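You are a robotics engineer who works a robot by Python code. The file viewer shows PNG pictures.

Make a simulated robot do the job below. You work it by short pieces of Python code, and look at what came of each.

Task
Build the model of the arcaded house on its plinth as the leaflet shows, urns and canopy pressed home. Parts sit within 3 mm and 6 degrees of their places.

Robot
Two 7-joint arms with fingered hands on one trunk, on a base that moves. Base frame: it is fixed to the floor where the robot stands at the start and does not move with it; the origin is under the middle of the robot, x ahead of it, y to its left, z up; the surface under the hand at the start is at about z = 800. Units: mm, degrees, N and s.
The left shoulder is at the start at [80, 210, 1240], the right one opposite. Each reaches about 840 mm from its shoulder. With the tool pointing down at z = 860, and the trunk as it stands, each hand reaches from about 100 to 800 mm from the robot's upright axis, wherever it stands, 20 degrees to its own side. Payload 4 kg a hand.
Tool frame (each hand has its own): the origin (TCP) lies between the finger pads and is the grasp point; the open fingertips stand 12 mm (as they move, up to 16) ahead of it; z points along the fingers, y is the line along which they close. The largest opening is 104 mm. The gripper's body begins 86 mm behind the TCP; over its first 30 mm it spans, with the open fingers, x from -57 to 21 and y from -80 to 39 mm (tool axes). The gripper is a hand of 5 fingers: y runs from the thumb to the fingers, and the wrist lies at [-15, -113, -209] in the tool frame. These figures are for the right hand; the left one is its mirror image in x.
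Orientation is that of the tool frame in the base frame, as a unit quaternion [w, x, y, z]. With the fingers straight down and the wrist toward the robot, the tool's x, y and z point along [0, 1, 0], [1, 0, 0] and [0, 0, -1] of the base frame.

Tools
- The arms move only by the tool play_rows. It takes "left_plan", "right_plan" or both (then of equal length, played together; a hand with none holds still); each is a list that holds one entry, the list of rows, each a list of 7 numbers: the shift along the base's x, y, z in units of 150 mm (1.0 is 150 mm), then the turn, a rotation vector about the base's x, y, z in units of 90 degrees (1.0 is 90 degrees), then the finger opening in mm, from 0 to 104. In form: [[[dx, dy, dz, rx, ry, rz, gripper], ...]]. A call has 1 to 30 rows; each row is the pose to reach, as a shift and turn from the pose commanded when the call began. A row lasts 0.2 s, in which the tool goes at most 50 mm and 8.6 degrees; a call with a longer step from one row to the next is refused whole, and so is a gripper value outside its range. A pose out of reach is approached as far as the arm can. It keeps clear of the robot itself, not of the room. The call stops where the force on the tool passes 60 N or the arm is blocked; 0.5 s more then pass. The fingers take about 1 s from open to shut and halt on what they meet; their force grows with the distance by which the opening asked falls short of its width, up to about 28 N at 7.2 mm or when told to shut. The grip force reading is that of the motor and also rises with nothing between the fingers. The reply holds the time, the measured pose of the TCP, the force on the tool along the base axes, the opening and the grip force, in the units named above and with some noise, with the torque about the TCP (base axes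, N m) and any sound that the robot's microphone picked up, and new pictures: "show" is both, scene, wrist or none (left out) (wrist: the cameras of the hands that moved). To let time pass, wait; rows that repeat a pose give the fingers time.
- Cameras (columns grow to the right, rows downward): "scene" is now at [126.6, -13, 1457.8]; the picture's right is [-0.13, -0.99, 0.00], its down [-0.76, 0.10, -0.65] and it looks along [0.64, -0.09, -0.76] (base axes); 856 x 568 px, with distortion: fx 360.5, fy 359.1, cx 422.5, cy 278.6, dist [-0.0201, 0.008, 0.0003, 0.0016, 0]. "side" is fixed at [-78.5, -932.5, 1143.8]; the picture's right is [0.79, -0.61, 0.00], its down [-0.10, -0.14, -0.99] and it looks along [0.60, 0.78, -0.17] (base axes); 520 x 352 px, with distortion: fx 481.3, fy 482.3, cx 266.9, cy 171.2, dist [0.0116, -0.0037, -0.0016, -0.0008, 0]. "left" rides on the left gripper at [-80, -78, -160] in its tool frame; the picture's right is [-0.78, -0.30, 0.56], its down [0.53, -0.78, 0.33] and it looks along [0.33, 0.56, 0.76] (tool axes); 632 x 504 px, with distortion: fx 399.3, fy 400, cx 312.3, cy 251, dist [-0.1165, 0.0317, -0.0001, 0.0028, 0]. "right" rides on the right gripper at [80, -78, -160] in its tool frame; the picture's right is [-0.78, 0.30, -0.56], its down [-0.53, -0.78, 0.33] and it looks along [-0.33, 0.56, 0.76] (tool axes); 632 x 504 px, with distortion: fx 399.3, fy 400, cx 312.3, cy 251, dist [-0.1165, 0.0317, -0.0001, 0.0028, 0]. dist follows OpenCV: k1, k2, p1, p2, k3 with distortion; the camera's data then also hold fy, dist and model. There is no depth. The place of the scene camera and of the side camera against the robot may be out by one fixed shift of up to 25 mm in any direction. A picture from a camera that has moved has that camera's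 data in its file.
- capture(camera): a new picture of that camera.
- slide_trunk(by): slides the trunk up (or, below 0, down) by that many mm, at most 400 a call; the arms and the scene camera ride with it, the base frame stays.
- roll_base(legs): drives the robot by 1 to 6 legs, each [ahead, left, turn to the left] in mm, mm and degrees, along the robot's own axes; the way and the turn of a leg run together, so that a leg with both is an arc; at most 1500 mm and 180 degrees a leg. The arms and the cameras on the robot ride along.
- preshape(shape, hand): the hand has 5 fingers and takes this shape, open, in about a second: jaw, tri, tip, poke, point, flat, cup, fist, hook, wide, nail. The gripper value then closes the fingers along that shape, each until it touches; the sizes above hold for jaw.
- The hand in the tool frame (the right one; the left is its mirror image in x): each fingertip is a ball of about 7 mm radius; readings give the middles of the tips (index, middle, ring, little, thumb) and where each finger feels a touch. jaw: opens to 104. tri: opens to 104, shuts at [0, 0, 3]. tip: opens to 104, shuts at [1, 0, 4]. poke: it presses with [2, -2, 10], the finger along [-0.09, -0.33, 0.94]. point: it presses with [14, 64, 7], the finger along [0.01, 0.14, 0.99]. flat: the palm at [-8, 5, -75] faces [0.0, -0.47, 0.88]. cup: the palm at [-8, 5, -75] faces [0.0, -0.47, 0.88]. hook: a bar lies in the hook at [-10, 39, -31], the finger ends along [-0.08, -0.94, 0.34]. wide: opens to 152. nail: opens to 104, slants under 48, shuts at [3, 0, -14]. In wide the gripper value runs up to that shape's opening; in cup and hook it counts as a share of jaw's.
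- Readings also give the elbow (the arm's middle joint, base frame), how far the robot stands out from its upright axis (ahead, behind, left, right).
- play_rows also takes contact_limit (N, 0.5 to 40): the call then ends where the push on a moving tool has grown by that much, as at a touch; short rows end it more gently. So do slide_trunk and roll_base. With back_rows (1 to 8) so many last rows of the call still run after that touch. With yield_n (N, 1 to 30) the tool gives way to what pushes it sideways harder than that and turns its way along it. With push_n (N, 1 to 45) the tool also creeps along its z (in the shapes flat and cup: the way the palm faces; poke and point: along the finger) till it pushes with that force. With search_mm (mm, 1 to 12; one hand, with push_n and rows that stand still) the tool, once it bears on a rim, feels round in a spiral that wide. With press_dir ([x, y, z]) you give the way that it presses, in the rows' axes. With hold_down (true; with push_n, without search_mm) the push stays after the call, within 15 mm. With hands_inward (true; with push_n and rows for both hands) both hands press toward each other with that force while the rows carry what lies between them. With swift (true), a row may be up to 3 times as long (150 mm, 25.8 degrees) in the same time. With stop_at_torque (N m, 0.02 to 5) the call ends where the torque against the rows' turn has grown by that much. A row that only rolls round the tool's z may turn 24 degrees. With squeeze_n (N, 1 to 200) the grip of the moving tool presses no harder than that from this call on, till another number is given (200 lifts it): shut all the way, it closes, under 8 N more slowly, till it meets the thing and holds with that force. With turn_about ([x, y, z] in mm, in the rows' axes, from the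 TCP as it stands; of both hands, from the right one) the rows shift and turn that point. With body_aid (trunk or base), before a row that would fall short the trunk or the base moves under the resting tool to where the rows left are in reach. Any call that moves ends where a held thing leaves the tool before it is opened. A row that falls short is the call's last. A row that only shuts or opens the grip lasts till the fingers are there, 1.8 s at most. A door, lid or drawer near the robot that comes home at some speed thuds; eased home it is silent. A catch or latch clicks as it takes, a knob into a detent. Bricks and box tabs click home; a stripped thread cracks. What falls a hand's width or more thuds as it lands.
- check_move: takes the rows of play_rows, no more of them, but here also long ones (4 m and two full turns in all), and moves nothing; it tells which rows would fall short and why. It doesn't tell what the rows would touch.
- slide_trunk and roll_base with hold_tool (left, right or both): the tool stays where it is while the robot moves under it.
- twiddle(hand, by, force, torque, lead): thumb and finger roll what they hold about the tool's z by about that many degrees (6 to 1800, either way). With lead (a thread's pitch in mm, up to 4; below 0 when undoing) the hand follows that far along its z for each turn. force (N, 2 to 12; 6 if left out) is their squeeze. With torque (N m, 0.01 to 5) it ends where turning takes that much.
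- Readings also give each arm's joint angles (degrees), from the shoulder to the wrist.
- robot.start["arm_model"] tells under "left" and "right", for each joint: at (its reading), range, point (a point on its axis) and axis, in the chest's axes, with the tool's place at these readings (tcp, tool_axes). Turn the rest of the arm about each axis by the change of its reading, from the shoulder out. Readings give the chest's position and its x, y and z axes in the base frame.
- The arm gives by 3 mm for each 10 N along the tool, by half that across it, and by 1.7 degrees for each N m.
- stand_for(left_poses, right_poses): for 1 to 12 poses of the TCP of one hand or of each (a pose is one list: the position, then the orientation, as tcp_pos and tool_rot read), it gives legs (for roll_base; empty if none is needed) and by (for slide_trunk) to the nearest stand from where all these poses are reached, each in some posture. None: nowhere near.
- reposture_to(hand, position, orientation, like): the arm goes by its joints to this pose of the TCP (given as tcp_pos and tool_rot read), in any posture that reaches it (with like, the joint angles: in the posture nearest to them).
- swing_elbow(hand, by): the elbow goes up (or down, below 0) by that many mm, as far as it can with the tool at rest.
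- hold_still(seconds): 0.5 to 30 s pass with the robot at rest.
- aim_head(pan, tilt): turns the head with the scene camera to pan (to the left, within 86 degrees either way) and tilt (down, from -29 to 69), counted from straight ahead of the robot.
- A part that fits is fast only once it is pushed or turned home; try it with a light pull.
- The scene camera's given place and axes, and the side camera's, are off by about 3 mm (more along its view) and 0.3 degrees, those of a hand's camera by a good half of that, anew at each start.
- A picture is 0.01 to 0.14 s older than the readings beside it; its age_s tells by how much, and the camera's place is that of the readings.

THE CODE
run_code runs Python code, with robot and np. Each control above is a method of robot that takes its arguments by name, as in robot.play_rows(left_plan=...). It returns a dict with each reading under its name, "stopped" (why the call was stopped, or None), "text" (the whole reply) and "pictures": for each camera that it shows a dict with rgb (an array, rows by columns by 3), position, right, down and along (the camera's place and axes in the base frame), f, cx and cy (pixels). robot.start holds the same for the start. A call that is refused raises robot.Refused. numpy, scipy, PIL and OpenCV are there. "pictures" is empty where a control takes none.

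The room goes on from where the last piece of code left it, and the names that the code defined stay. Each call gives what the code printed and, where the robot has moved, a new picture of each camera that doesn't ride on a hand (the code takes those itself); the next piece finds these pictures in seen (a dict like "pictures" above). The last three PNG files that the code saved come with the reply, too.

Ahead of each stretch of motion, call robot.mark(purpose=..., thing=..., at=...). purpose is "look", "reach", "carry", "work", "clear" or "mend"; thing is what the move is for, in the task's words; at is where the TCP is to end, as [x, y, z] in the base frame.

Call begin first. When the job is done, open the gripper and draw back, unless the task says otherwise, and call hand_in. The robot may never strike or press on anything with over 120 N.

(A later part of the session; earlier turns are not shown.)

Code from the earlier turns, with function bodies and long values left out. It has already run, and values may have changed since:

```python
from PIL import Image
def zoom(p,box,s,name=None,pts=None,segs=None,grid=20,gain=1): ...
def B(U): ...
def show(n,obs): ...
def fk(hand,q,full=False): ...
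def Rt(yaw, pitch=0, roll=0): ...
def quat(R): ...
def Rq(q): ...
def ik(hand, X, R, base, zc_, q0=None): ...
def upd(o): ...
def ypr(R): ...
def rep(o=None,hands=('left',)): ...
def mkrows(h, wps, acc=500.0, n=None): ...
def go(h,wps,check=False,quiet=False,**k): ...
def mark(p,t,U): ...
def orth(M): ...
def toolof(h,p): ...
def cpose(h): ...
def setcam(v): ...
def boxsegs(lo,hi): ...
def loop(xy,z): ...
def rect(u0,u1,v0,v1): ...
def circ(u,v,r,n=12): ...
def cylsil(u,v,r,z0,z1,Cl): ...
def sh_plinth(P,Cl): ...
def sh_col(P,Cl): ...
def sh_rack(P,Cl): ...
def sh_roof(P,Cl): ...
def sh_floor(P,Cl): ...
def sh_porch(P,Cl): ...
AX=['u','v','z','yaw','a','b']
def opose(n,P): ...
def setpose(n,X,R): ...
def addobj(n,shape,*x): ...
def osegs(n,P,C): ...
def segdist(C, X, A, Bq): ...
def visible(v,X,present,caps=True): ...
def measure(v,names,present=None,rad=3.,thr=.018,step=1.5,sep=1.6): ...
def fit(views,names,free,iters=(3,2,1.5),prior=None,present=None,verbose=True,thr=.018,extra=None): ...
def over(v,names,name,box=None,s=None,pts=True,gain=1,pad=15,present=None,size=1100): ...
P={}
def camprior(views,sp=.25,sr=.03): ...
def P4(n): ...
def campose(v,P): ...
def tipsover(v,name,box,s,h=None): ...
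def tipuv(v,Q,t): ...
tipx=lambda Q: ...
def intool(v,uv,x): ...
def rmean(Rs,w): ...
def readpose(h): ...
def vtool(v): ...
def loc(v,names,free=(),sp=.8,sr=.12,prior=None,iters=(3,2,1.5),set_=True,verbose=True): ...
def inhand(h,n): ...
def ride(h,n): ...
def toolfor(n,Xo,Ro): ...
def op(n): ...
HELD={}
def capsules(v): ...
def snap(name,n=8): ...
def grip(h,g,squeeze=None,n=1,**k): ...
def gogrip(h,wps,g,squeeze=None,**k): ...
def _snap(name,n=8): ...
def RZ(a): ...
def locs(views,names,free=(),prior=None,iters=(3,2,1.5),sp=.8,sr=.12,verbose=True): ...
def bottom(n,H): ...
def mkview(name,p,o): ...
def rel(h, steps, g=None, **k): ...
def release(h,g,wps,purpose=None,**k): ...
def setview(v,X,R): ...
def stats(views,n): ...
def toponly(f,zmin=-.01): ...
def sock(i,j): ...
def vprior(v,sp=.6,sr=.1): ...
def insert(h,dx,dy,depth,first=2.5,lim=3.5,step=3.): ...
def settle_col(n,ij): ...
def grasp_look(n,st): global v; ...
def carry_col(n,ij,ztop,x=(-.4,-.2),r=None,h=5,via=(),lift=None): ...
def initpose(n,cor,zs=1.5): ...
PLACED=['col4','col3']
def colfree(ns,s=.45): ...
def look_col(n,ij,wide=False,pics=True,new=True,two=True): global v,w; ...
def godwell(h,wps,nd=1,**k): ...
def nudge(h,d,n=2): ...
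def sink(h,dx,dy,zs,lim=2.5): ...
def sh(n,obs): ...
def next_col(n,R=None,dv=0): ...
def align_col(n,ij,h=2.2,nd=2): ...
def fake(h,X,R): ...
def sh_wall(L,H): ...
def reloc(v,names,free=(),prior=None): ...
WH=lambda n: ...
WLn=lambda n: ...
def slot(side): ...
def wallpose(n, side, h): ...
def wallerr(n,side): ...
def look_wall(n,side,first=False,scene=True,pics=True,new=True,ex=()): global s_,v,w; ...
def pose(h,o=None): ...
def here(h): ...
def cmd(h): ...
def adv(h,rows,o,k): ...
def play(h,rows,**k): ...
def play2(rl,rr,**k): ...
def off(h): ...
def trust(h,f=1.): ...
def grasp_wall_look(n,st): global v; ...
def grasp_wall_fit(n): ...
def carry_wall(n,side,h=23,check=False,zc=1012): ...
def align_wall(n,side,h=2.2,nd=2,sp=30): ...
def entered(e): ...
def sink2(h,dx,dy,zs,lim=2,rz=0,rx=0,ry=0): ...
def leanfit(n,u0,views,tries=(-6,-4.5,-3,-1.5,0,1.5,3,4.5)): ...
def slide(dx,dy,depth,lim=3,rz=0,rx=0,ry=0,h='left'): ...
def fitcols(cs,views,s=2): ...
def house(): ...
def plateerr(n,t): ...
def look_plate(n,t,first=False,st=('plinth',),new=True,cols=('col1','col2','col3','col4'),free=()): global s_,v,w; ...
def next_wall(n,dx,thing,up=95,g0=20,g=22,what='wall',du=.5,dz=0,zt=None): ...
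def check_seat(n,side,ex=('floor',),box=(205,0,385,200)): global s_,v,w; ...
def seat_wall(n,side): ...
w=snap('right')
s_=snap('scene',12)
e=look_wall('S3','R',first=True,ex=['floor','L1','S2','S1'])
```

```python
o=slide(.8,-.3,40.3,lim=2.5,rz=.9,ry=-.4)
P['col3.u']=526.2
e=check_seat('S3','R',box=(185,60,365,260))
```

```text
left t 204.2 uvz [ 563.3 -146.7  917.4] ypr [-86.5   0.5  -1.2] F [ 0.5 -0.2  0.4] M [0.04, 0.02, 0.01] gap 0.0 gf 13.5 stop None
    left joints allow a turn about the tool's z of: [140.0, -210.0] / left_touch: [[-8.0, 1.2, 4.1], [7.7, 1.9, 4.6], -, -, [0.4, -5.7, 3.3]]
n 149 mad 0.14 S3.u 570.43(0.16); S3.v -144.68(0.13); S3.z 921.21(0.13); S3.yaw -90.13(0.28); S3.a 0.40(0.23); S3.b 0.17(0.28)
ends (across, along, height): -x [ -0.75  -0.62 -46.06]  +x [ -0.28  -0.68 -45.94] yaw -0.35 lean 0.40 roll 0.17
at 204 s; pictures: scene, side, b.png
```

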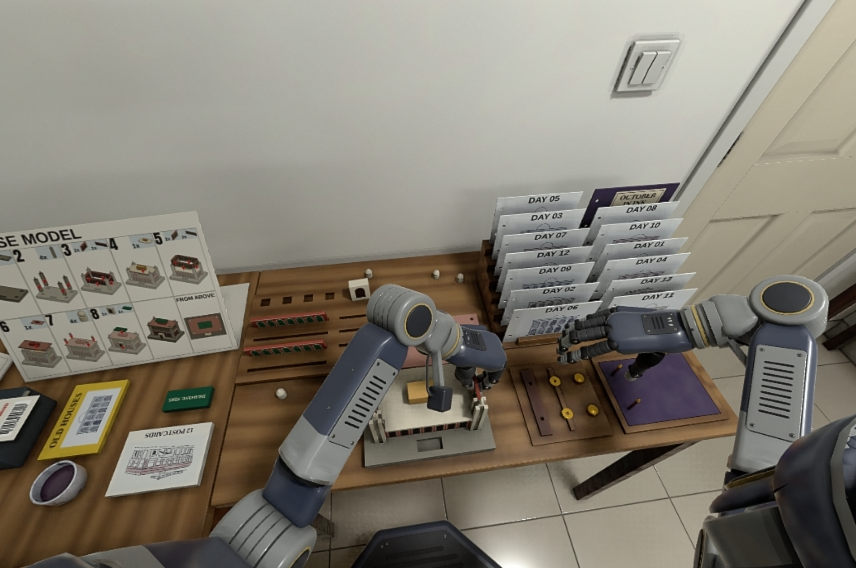

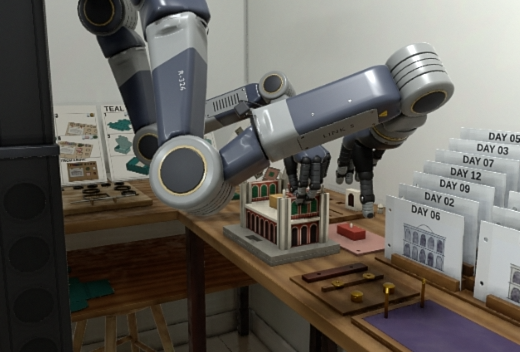

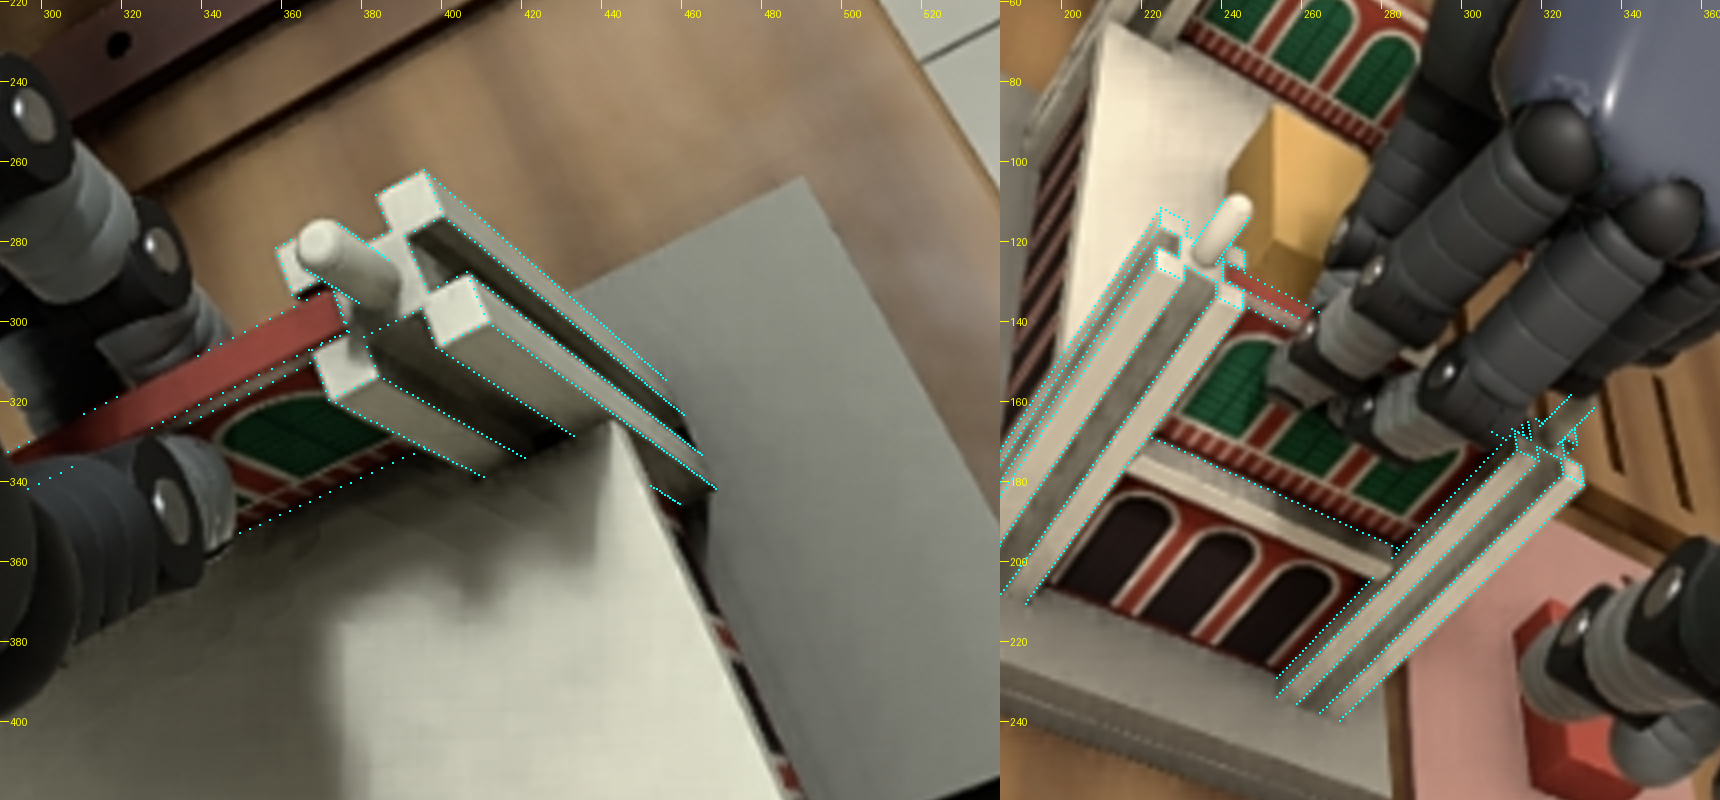

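```python
seat_wall('S3','R')
P['L2.u']=727.4; P['L2.z']=849.9; P['L2.v']=209.5
next_wall('L2',0,'long green wall',g0=20,g=30,du=0,up=75)
v=snap('left'); reloc(v,['rack','porch','plinth','roof']); off('left'); vL2=v
leanfit('L2',727.4,[v],tries=(-3,-2,-1,0,1,2)); HELD['L2']=inhand('left','L2'); print(HELD['L2'][0])
leanfit('L4',799,[v])
over(v,['L2','L4','rack','roof','porch'],'a.png',box=(100,0,632,504),s=2)
```

```text
22
left t 212.2 uvz [727.3 210.6 844.2] ypr [-0.1  0.1 -0.2] F [ 0.1 -0.7  0.3] M [0.03, 0.01, -0.01] gap 1.9 gf 14.2 stop None
    left joints allow a turn about the tool's z of: [140.0, -160.0] / left_touch: [[-8.8, 2.3, 3.8], [9.0, 0.6, 3.7], -, -, [0.1, -2.9, 2.5]]
[[-9.0, 7.4, 4.5], [8.4, 8.1, 4.7], [24.9, -7.4, -59.9], [36.0, -8.4, -65.9], [0.3, -9.3, 3.2]] [ 0.35  0.95 -1.26]
 | n [122] mad [0.16]
   left tcp [728.1  209.67 843.83] shift [-0.01 -0.01  0.  ] vs raw [ 0.35 -0.79 -0.61] ypr [-0.09 -0.02 -0.29]
actual-cmd [ 0.7   0.17 -1.87] [-0.29  0.02 -0.09]
L2 53.83 [727.76 209.25 849.87   0.34   1.36  -0.04]
[-0.45 -0.34 -6.04]
L4 46.49 [792.25 209.2  849.91   0.04  -8.13   0.01]
at 212 s; pictures: scene, side, a.png
```

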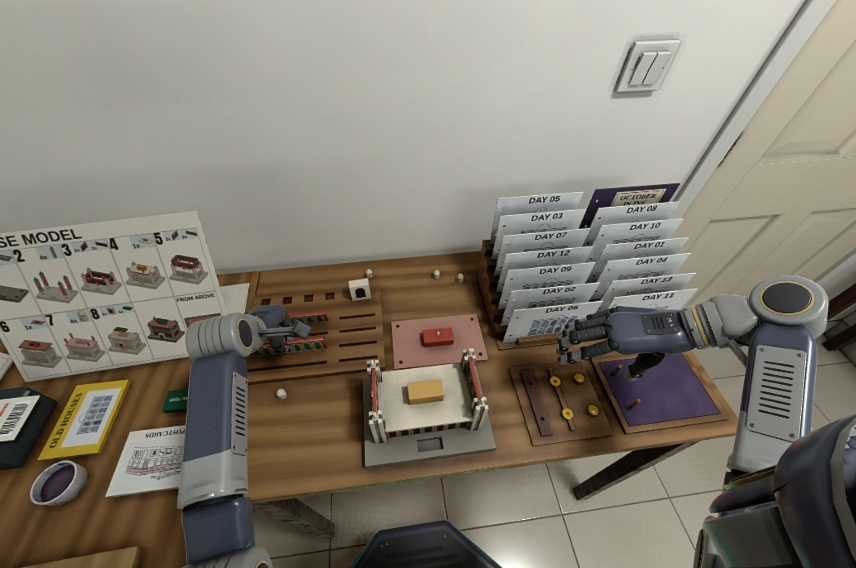

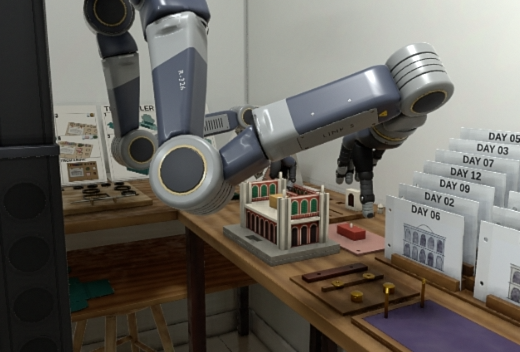

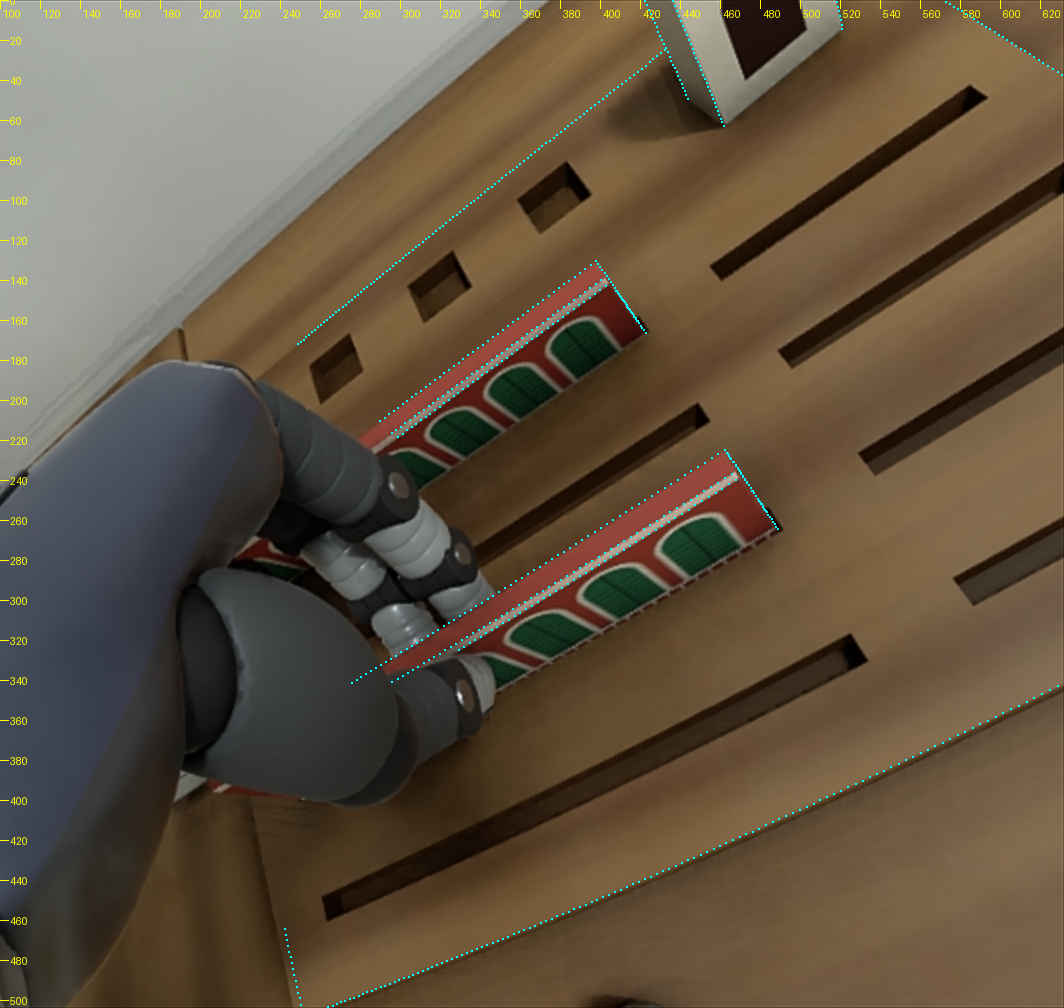

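```python
carry_wall('L2','far')
def look_wall2(n,side,ex,yaws=(0,-1.3,-2.6,1.3),pics=True,new=True):
    global v,w,s_
    if new: v=snap('left'); w=snap('right'); s_=snap('scene',10)
    vv=[v,w,s_]; st=['plinth','roof']+list(ex)+PLACED
    locs(vv,st,iters=(5,4,3,2,1.5),sp=1.,sr=.12,verbose=False); ride('left',n); x0=op(n); best=None
    for dy_ in yaws:
        for k,a in zip(AX,x0): P[n+'.'+k]=float(a)
        P[n+'.yaw']+=dy_
        ph={n+'.'+k:(None,s) for k,s in zip(AX,(1.5,1.5,1,2,3,3))}
        fit(vv,[n],[n],iters=(4,3,2.5,2,1.5),verbose=False,prior=ph)
        sc=sum(np.exp(-(m[4]/.45)**2)*m[3] for x in vv for m in x['ms'] if m[0]==n)
        if best is None or sc>best[0]: best=(sc,op(n))
    for k,a in zip(AX,best[1]): P[n+'.'+k]=float(a)
    HELD[n]=inhand('left',n)
    return look_wall(n,side,new=False,ex=ex,pics=pics)
EX=['floor','L1','S2','S1','S3']
e=look_wall2('L2','far',EX); off('left')
```

```text
left t 215.9 uvz [614.2 -60.1 982.3] ypr [-0.2  1.5 -0.4] F [ 0.   0.5 -0.2] M [-0.03, -0.01, 0.0] gap 1.9 gf 14.1 stop None
    left joints allow a turn about the tool's z of: [240.0, -160.0] / left_mean force: [-0.27, -0.42, 0.01] / left_touch: [[-8.7, 2.9, 2.6], [9.0, 1.5, 3.8], -, -, [0.1, -3.6, 2.7]]
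[-0.73 -1.43 -1.7 ] [-43.6, 20.8, -6.2, 103.9, -25.9, -96.4, 39.8]
L2.u 614.40(0.16); L2.v -59.51(0.32); L2.z 988.70(0.20); L2.yaw 0.05(0.09); L2.a -0.48(0.14); L2.b -2.34(0.16); col4.u 616.29(0.08); col4.v -144.64(0.07); col4.yaw 0.00(0.29); col3.u 526.23(0.06); col3.v -145.04(0.07); col3.yaw -0.27(0.23); col2.u 525.46(0.11); col2.v 24.94(0.15); col2.yaw 0.37(0.38); col1.u 615.50(0.10); col1.v 25.41(0.14); col1.yaw 0.14(0.36) | n [1011, 1746, 195] mad [0.18, 0.16, 0.15]
   left tcp [614.68 -60.18 982.79] shift [0.03 0.04 0.01] vs raw [-0.93  0.47  0.34] ypr [-0.25  1.61 -0.36]
   right tcp [ 545.92 -335.52  963.8 ] shift [0.07 0.02 0.01] vs raw [ 0.42 -0.46 -0.51] ypr [72.18 14.18 -0.18]
    left 86 mad 0.10
    right 193 mad 0.15
    scene 0 
ends (across, along, height): -x [-1.45 -1.57 24.69]  +x [-0.79 -1.95 18.41] yaw -0.22 lean -0.48 roll -2.34
inhand [ 0.63 -0.11 -5.92]
actual-cmd [-1.66 -0.96 -1.37] [-0.12 -0.27 -0.1 ]
at 216 s; pictures: scene, side, a.png
```

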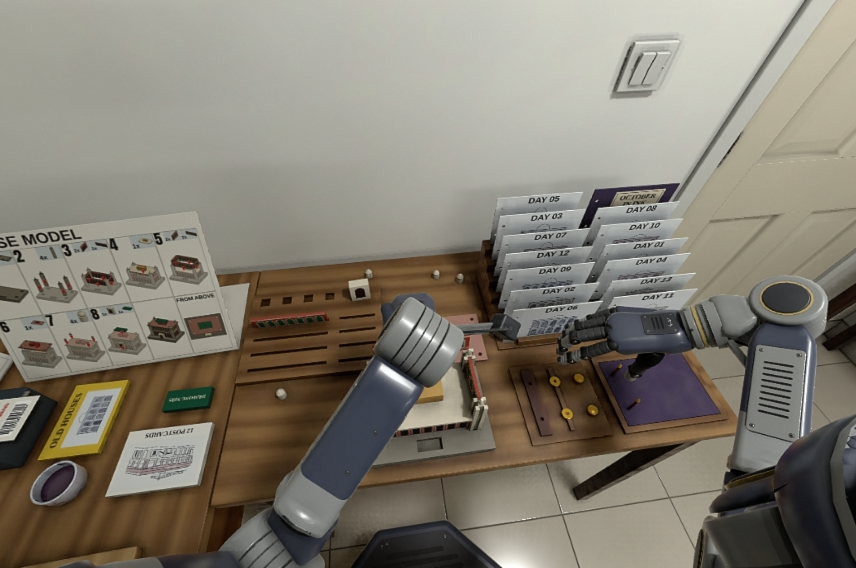

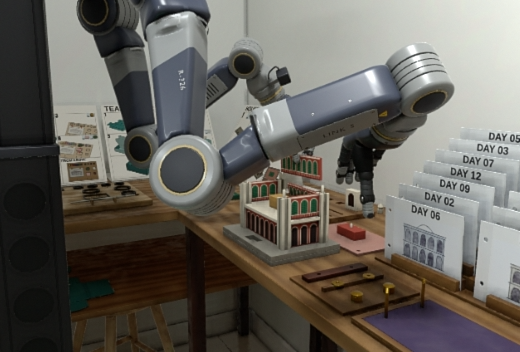

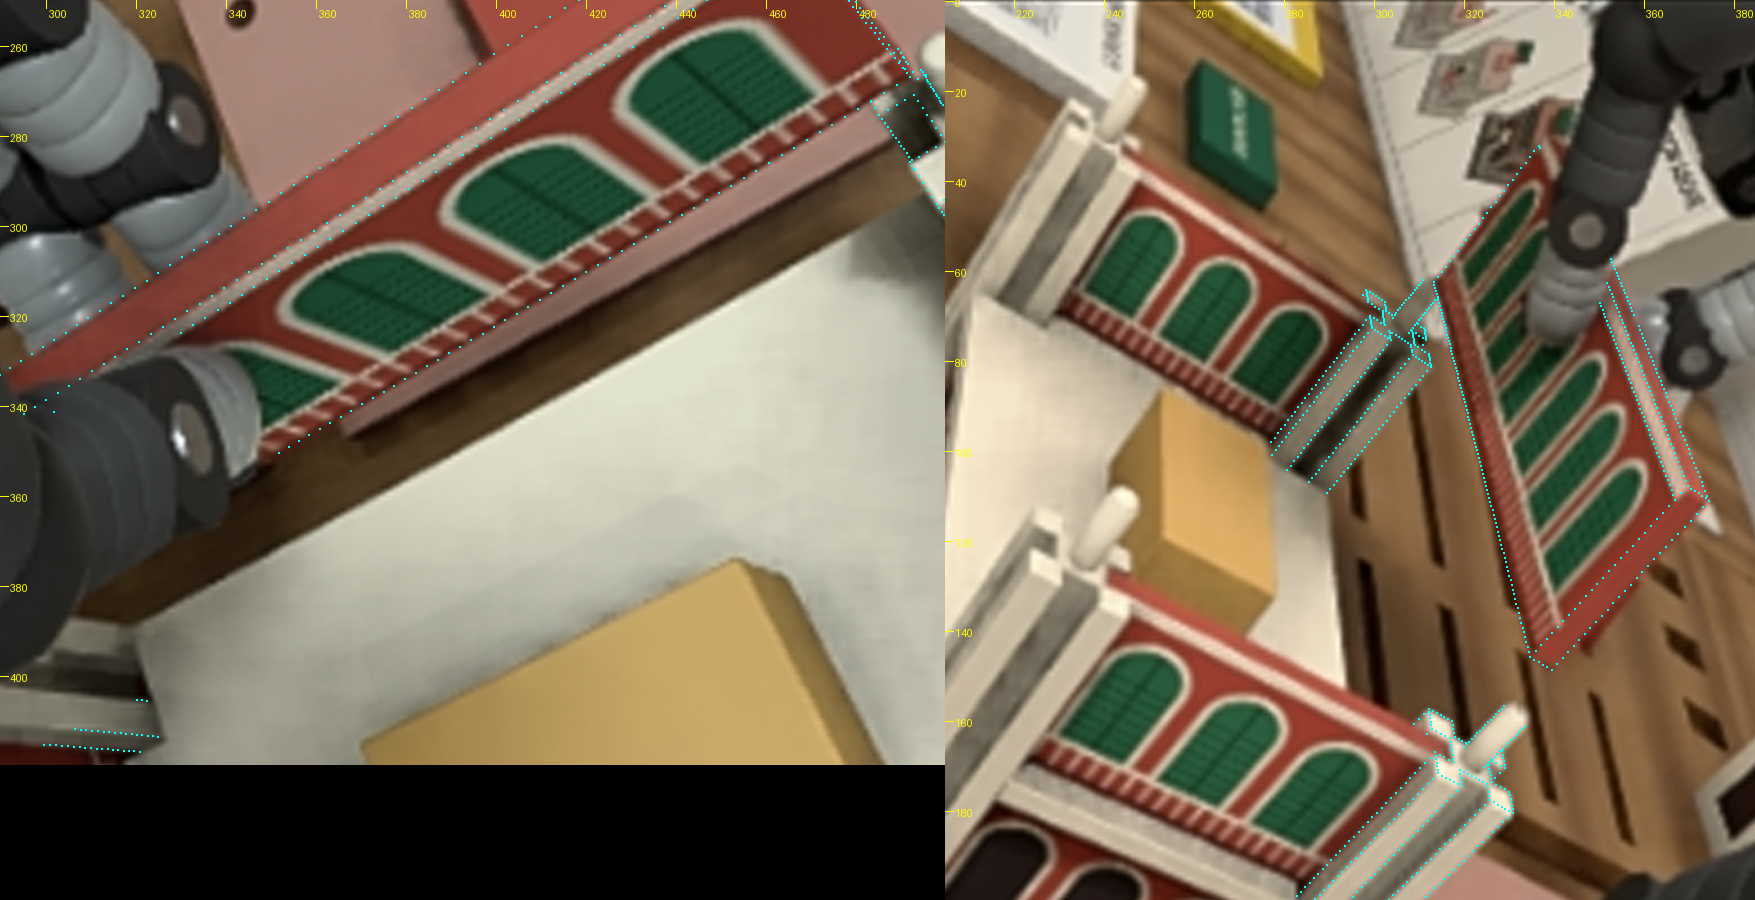

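```python
for n_ in ('S1','S3'): P[n_+'.z']=921.15
trust('left',.6)
align_wall('L2','far',h=2.5)
e=look_wall2('L2','far',EX); off('left')
```

```text
left t 217.4 uvz [615.8 -59.8 964.3] ypr [-0.1  1.   1.9] F [-0.3  0.2 -0.4] M [0.0, -0.01, 0.0] gap 0.3 gf 14.3 stop None
    left joints allow a turn about the tool's z of: [240.0, -150.0] / left_mean force: [0.05, 0.08, -0.77] / left_touch: [[-7.6, 2.4, 3.6], [9.8, 1.1, 4.5], -, -, [0.3, -4.1, 3.7]]
target [616.12 -60.03 963.75] [-0.08  1.12  1.98]
L2.u 614.71(0.14); L2.v -60.48(0.12); L2.z 969.15(0.21); L2.yaw 1.74(0.10); L2.a -0.20(0.16); L2.b 2.38(0.19); col4.u 616.32(0.07); col4.v -144.55(0.07); col4.yaw 0.09(0.27); col3.u 526.24(0.06); col3.v -144.92(0.07); col3.yaw -0.11(0.22); col2.u 525.47(0.11); col2.v 24.93(0.15); col2.yaw 0.35(0.38); col1.u 615.54(0.11); col1.v 25.40(0.14); col1.yaw 0.17(0.38) | n [1057, 1700, 160] mad [0.17, 0.16, 0.15]
   left tcp [615.03 -60.07 963.43] shift [-0.    0.1  -0.04] vs raw [-0.74 -0.17  0.05] ypr [0.06 1.2  1.78]
   right tcp [ 545.87 -335.35  964.58] shift [-0.02 -0.   -0.  ] vs raw [ 0.35 -0.43  0.23] ypr [72.16 14.05 -0.19]
    left 110 mad 0.12
    right 166 mad 0.26
    scene 0 
ends (across, along, height): -x [ 0.91  1.17 -1.37]  +x [-3.15  0.83  5.37] yaw 1.47 lean -0.20 roll 2.38
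inhand [-0.23 -0.21 -5.74]
actual-cmd [-1.09 -0.04 -0.33] [-0.21 -0.09  0.13]
at 217 s; pictures: scene, side, a.png
```

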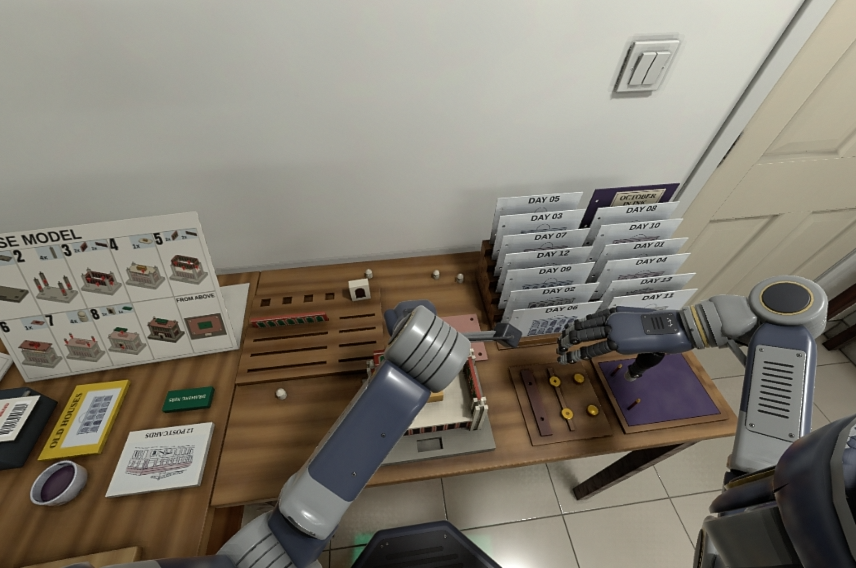

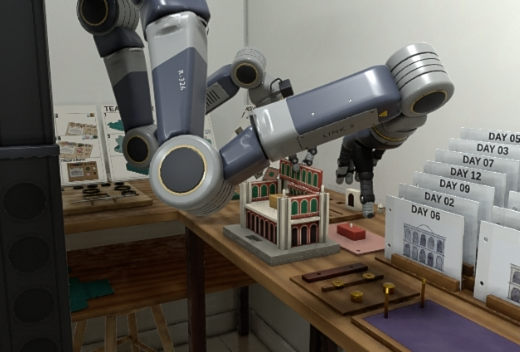

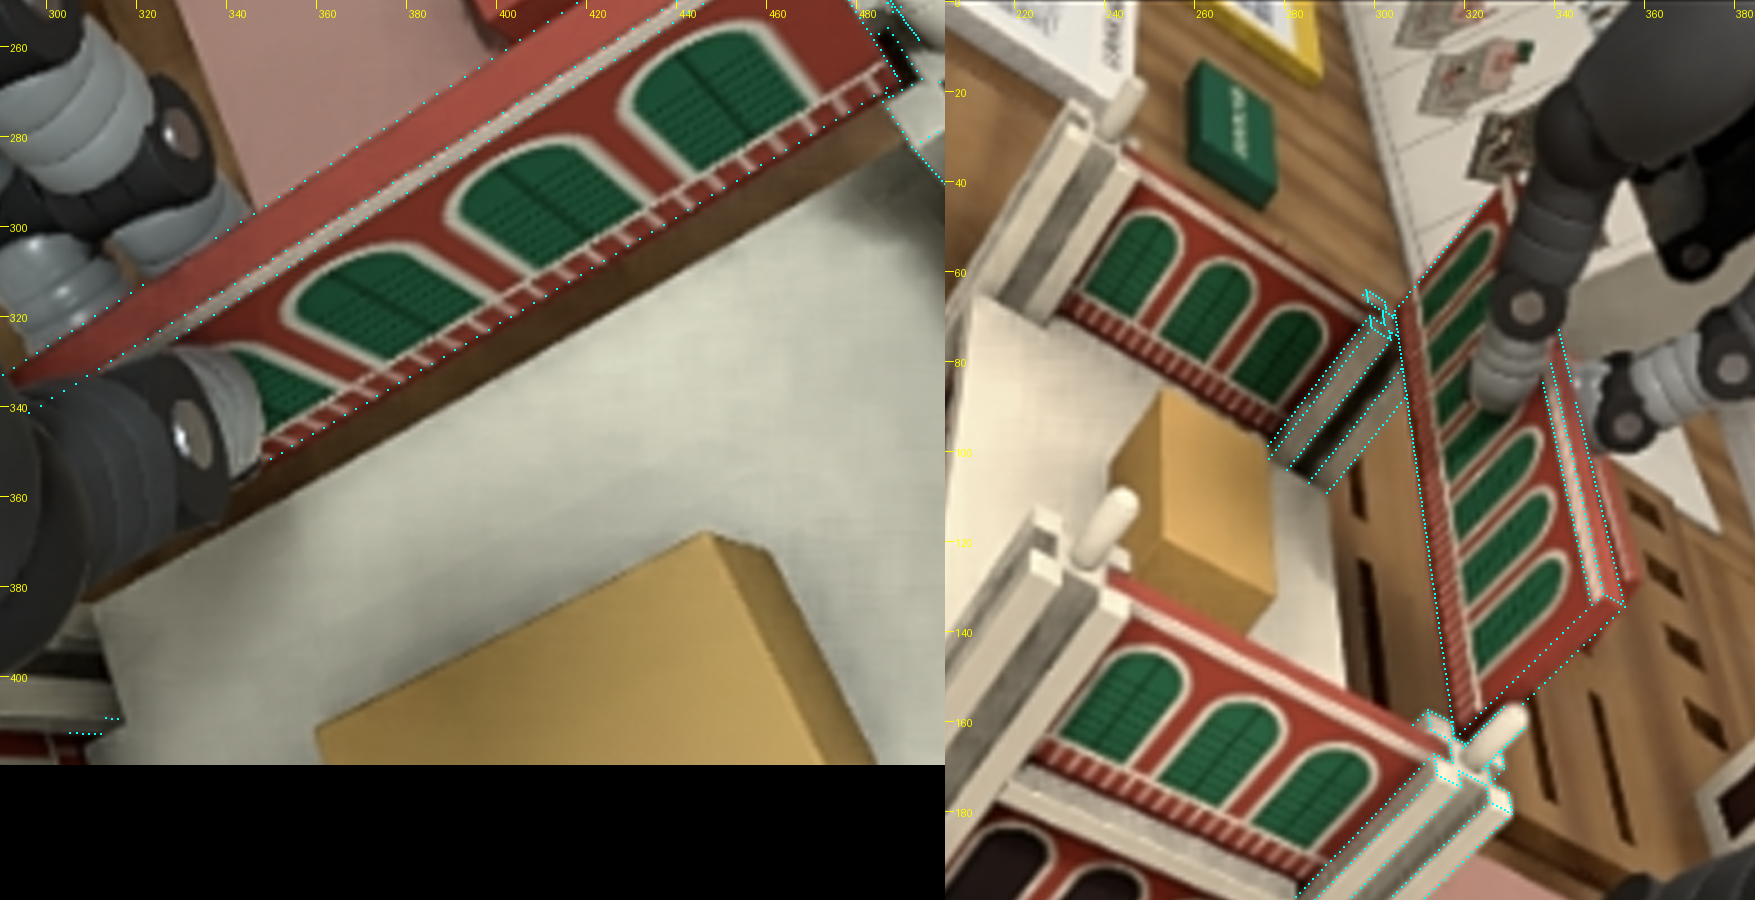

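```python
I1=over(v,['L2','col4'],None,box=(430,205,530,305),s=8); I2=over(w,['L2','col4','col1'],None,box=(290,30,370,185),s=6.4)
I3=zoom(w,(290,30,370,185),6.4)
I=Image.new('RGB',(I1.width+I2.width*2,max(I1.height,I2.height))); I.paste(I1,(0,0)); I.paste(I2,(I1.width,0)); I.paste(I3,(I1.width+I2.width,0)); I.save('a.png')
```

```text
at 217 s; pictures: a.png
```

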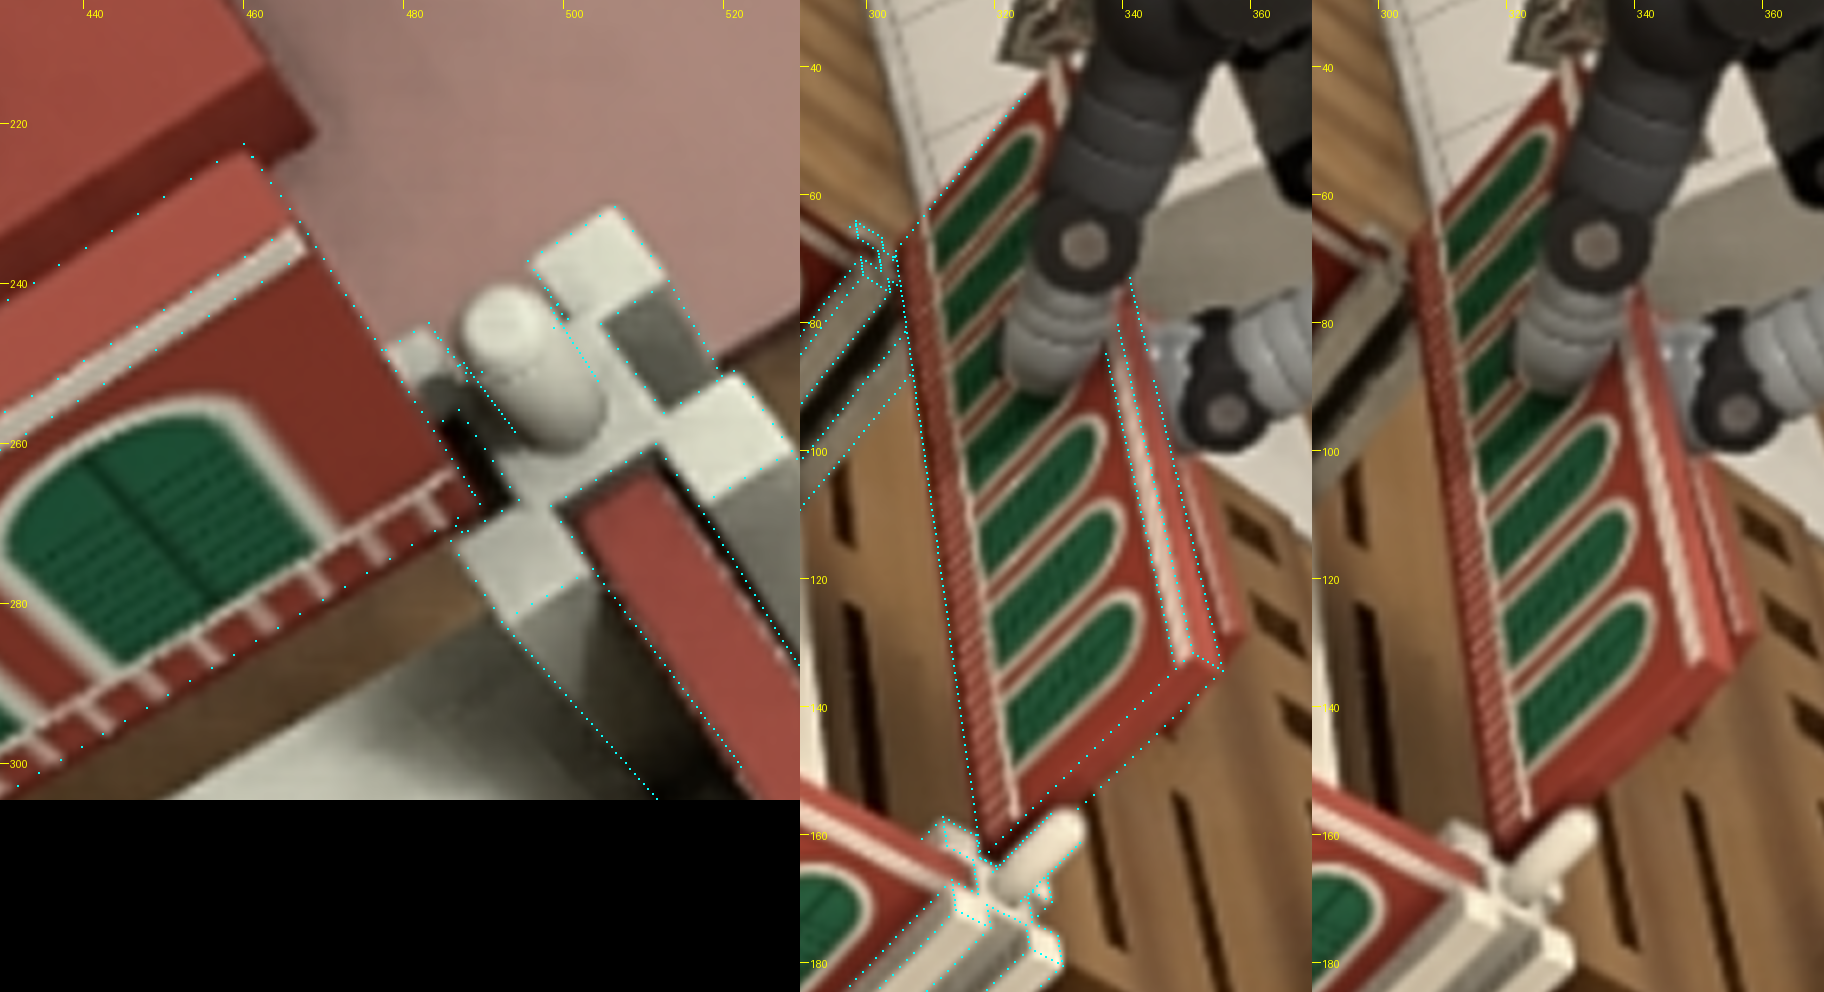

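```python
trust('left')
align_wall('L2','far',h=2.2,nd=3,sp=15)
e=look_wall2('L2','far',EX); off('left')
```

```text
left t 219.1 uvz [617.8 -58.3 963.2] ypr [-1.6  0.9 -0.6] F [ 0.6  0.3 -1.3] M [0.02, 0.03, -0.01] gap 0.3 gf 14.0 stop None
    left joints allow a turn about the tool's z of: [240.0, -160.0] / left_mean force: [-0.27, -0.14, 0.14] / left_touch: [[-8.4, 3.1, 3.3], [9.1, 1.6, 3.8], -, -, [0.2, -3.8, 3.0]]
target [616.25 -59.41 963.66] [-1.37  1.08 -0.61]
L2.u 616.70(0.15); L2.v -59.20(0.12); L2.z 969.20(0.22); L2.yaw -0.05(0.11); L2.a -0.19(0.15); L2.b -0.30(0.20); col4.u 616.35(0.08); col4.v -144.48(0.07); col4.yaw 0.23(0.29); col3.u 526.23(0.06); col3.v -144.87(0.07); col3.yaw -0.11(0.24); col2.u 525.48(0.11); col2.v 24.93(0.15); col2.yaw 0.34(0.38); col1.u 615.56(0.11); col1.v 25.39(0.14); col1.yaw 0.17(0.38) | n [1058, 1717, 223] mad [0.18, 0.17, 0.16]
   left tcp [617.25 -59.13 963.03] shift [-0.02  0.1  -0.11] vs raw [-1.02  0.06  1.02] ypr [-1.49  1.03 -0.59]
   right tcp [ 545.79 -335.45  964.74] shift [-0.03 -0.04  0.05] vs raw [ 0.31 -0.42  0.39] ypr [72.14 14.03 -0.18]
    left 107 mad 0.11
    right 179 mad 0.33
    scene 0 
ends (across, along, height): -x [0.46 0.15 2.34]  +x [1.33 0.07 1.7 ] yaw -0.32 lean -0.19 roll -0.30
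inhand [-0.15 -0.44 -6.18]
actual-cmd [ 1.    0.28 -0.62] [ 0.02  0.04 -0.12]
at 219 s; pictures: scene, side, a.png
```

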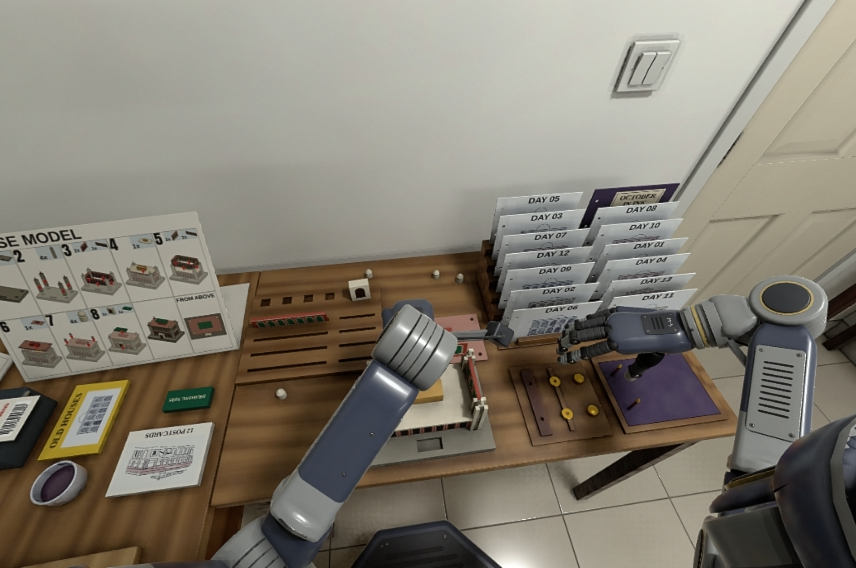

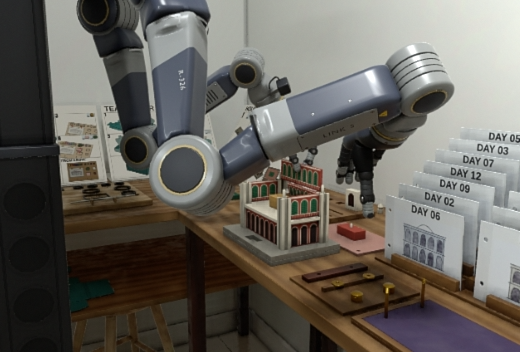

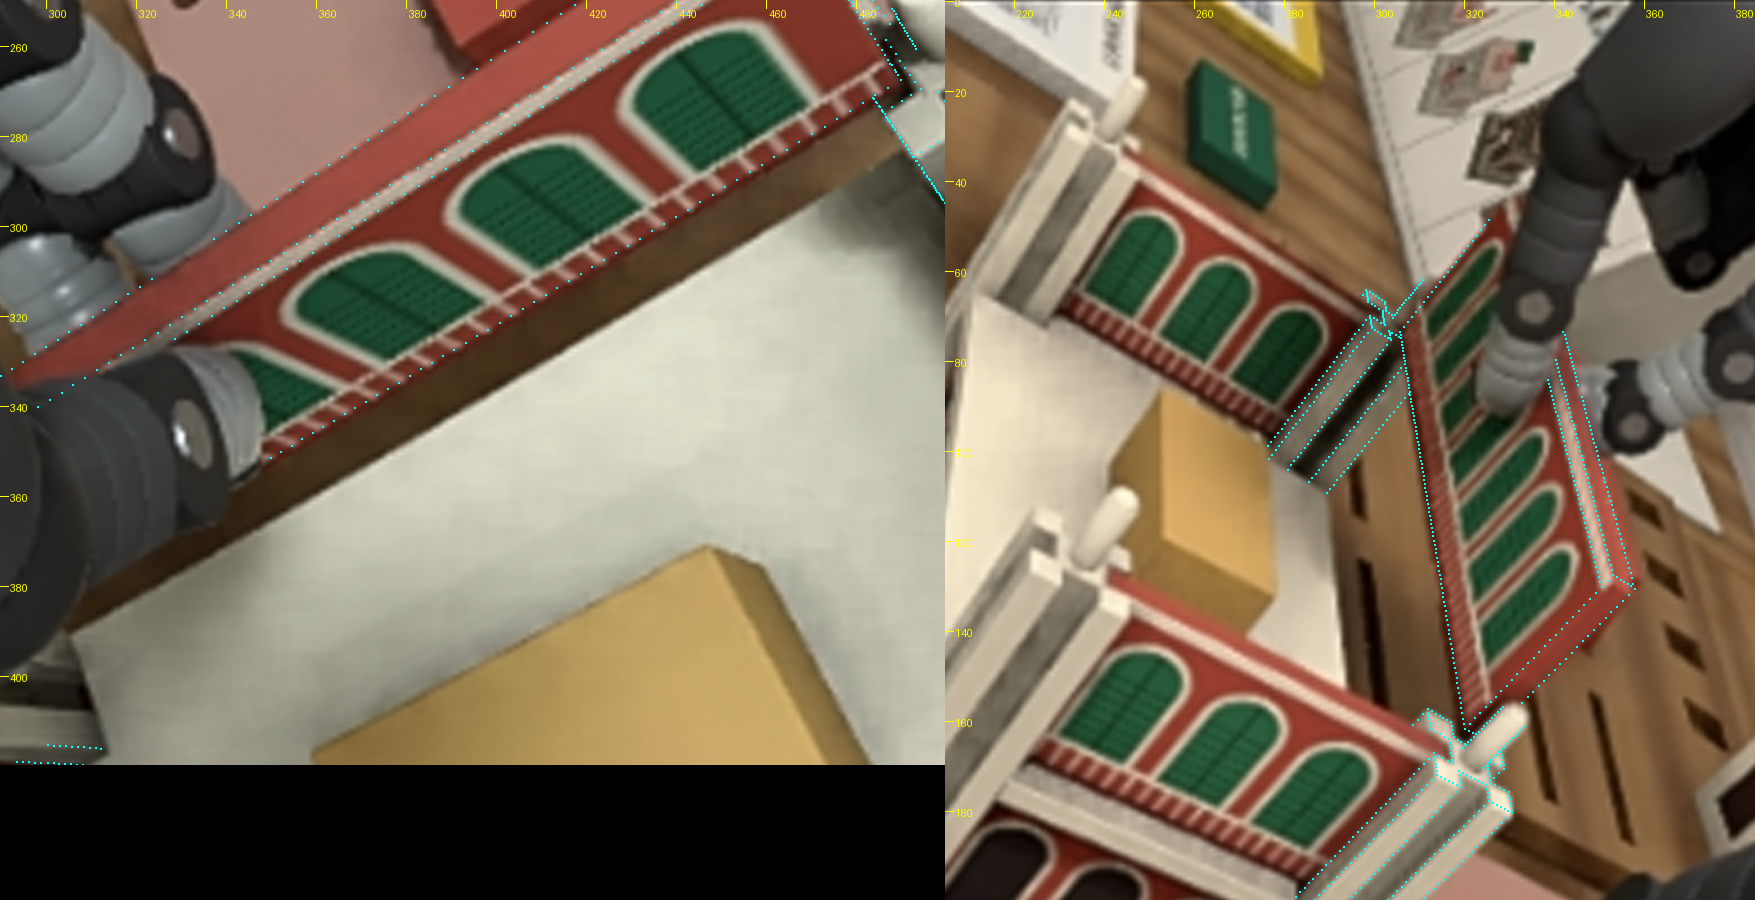

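```python
Pb=dict(P)
fit([v,w,s_],['L2'],['L2','wH2'],iters=(1.5,1.2),prior={'wH2':(45.5,1)}); stats([v,w],'L2'); e=wallerr('L2','far'); HELD['L2']=inhand('left','L2')
dx=-e[:,0].mean(); rz=np.degrees((e[1,0]-e[0,0])/158); dy_=-e[:,1].mean(); print(dx,dy_,rz)
o=sink2('left',dx*.9,dy_*.8,[0,.3,1,2,3.2,4.6,6.2,8],lim=2,rz=rz)
e=look_wall2('L2','far',EX); off('left'); print(entered(e))
```

```text
n 282 mad 0.18 L2.u 616.78(0.14); L2.v -59.23(0.10); L2.z 969.14(0.24); L2.yaw -0.04(0.10); L2.a 0.45(0.30); L2.b -0.18(0.21); wH2 44.50(0.41)
    left 104 mad 0.10
    right 178 mad 0.30
ends (across, along, height): -x [0.06 0.21 3.31]  +x [0.9  0.14 2.98] yaw -0.30 lean 0.45 roll -0.18
-0.47822365691800495 -0.1752844105313911 0.30298223422326426
left t 221.0 uvz [617.5 -59.4 956.3] ypr [-1.2  0.9 -0.4] F [ 0.4  1.  -0.5] M [-0.01, -0.01, -0.02] gap 0.9 gf 14.1 stop None
    left joints allow a turn about the tool's z of: [230.0, -160.0] / left_touch: [[-7.9, 3.0, 4.0], [8.9, 2.7, 4.4], -, -, [0.0, -3.9, 2.9]]
L2.u 617.21(0.16); L2.v -57.37(0.35); L2.z 961.53(0.25); L2.yaw 0.16(0.11); L2.a -0.11(0.15); L2.b -1.98(0.21); col4.u 616.39(0.07); col4.v -144.47(0.07); col4.yaw 0.23(0.28); col3.u 526.18(0.06); col3.v -144.88(0.07); col3.yaw -0.11(0.23); col2.u 525.46(0.11); col2.v 24.93(0.15); col2.yaw 0.30(0.38); col1.u 615.63(0.12); col1.v 25.36(0.14); col1.yaw 0.24(0.38) | n [1020, 1725, 210] mad [0.16, 0.17, 0.16]
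   left tcp [617.53 -58.42 955.76] shift [-0.02  0.    0.07] vs raw [-0.82  0.74  0.12] ypr [-1.03  0.91 -0.43]
   right tcp [ 545.8  -335.28  964.73] shift [-0.07 -0.05  0.03] vs raw [ 0.31 -0.25  0.38] ypr [72.16 14.03 -0.2 ]
    left 86 mad 0.07
    right 164 mad 0.22
    scene 0 
ends (across, along, height): -x [ 1.14  0.71 -1.81]  +x [ 1.43  0.58 -7.07] yaw -0.10 lean -0.11 roll -1.98
inhand [ 1.   -0.25 -5.78]
actual-cmd [1.71 1.13 0.11] [0.18 0.16 0.04]
False
at 221 s; pictures: scene, side, a.png
```

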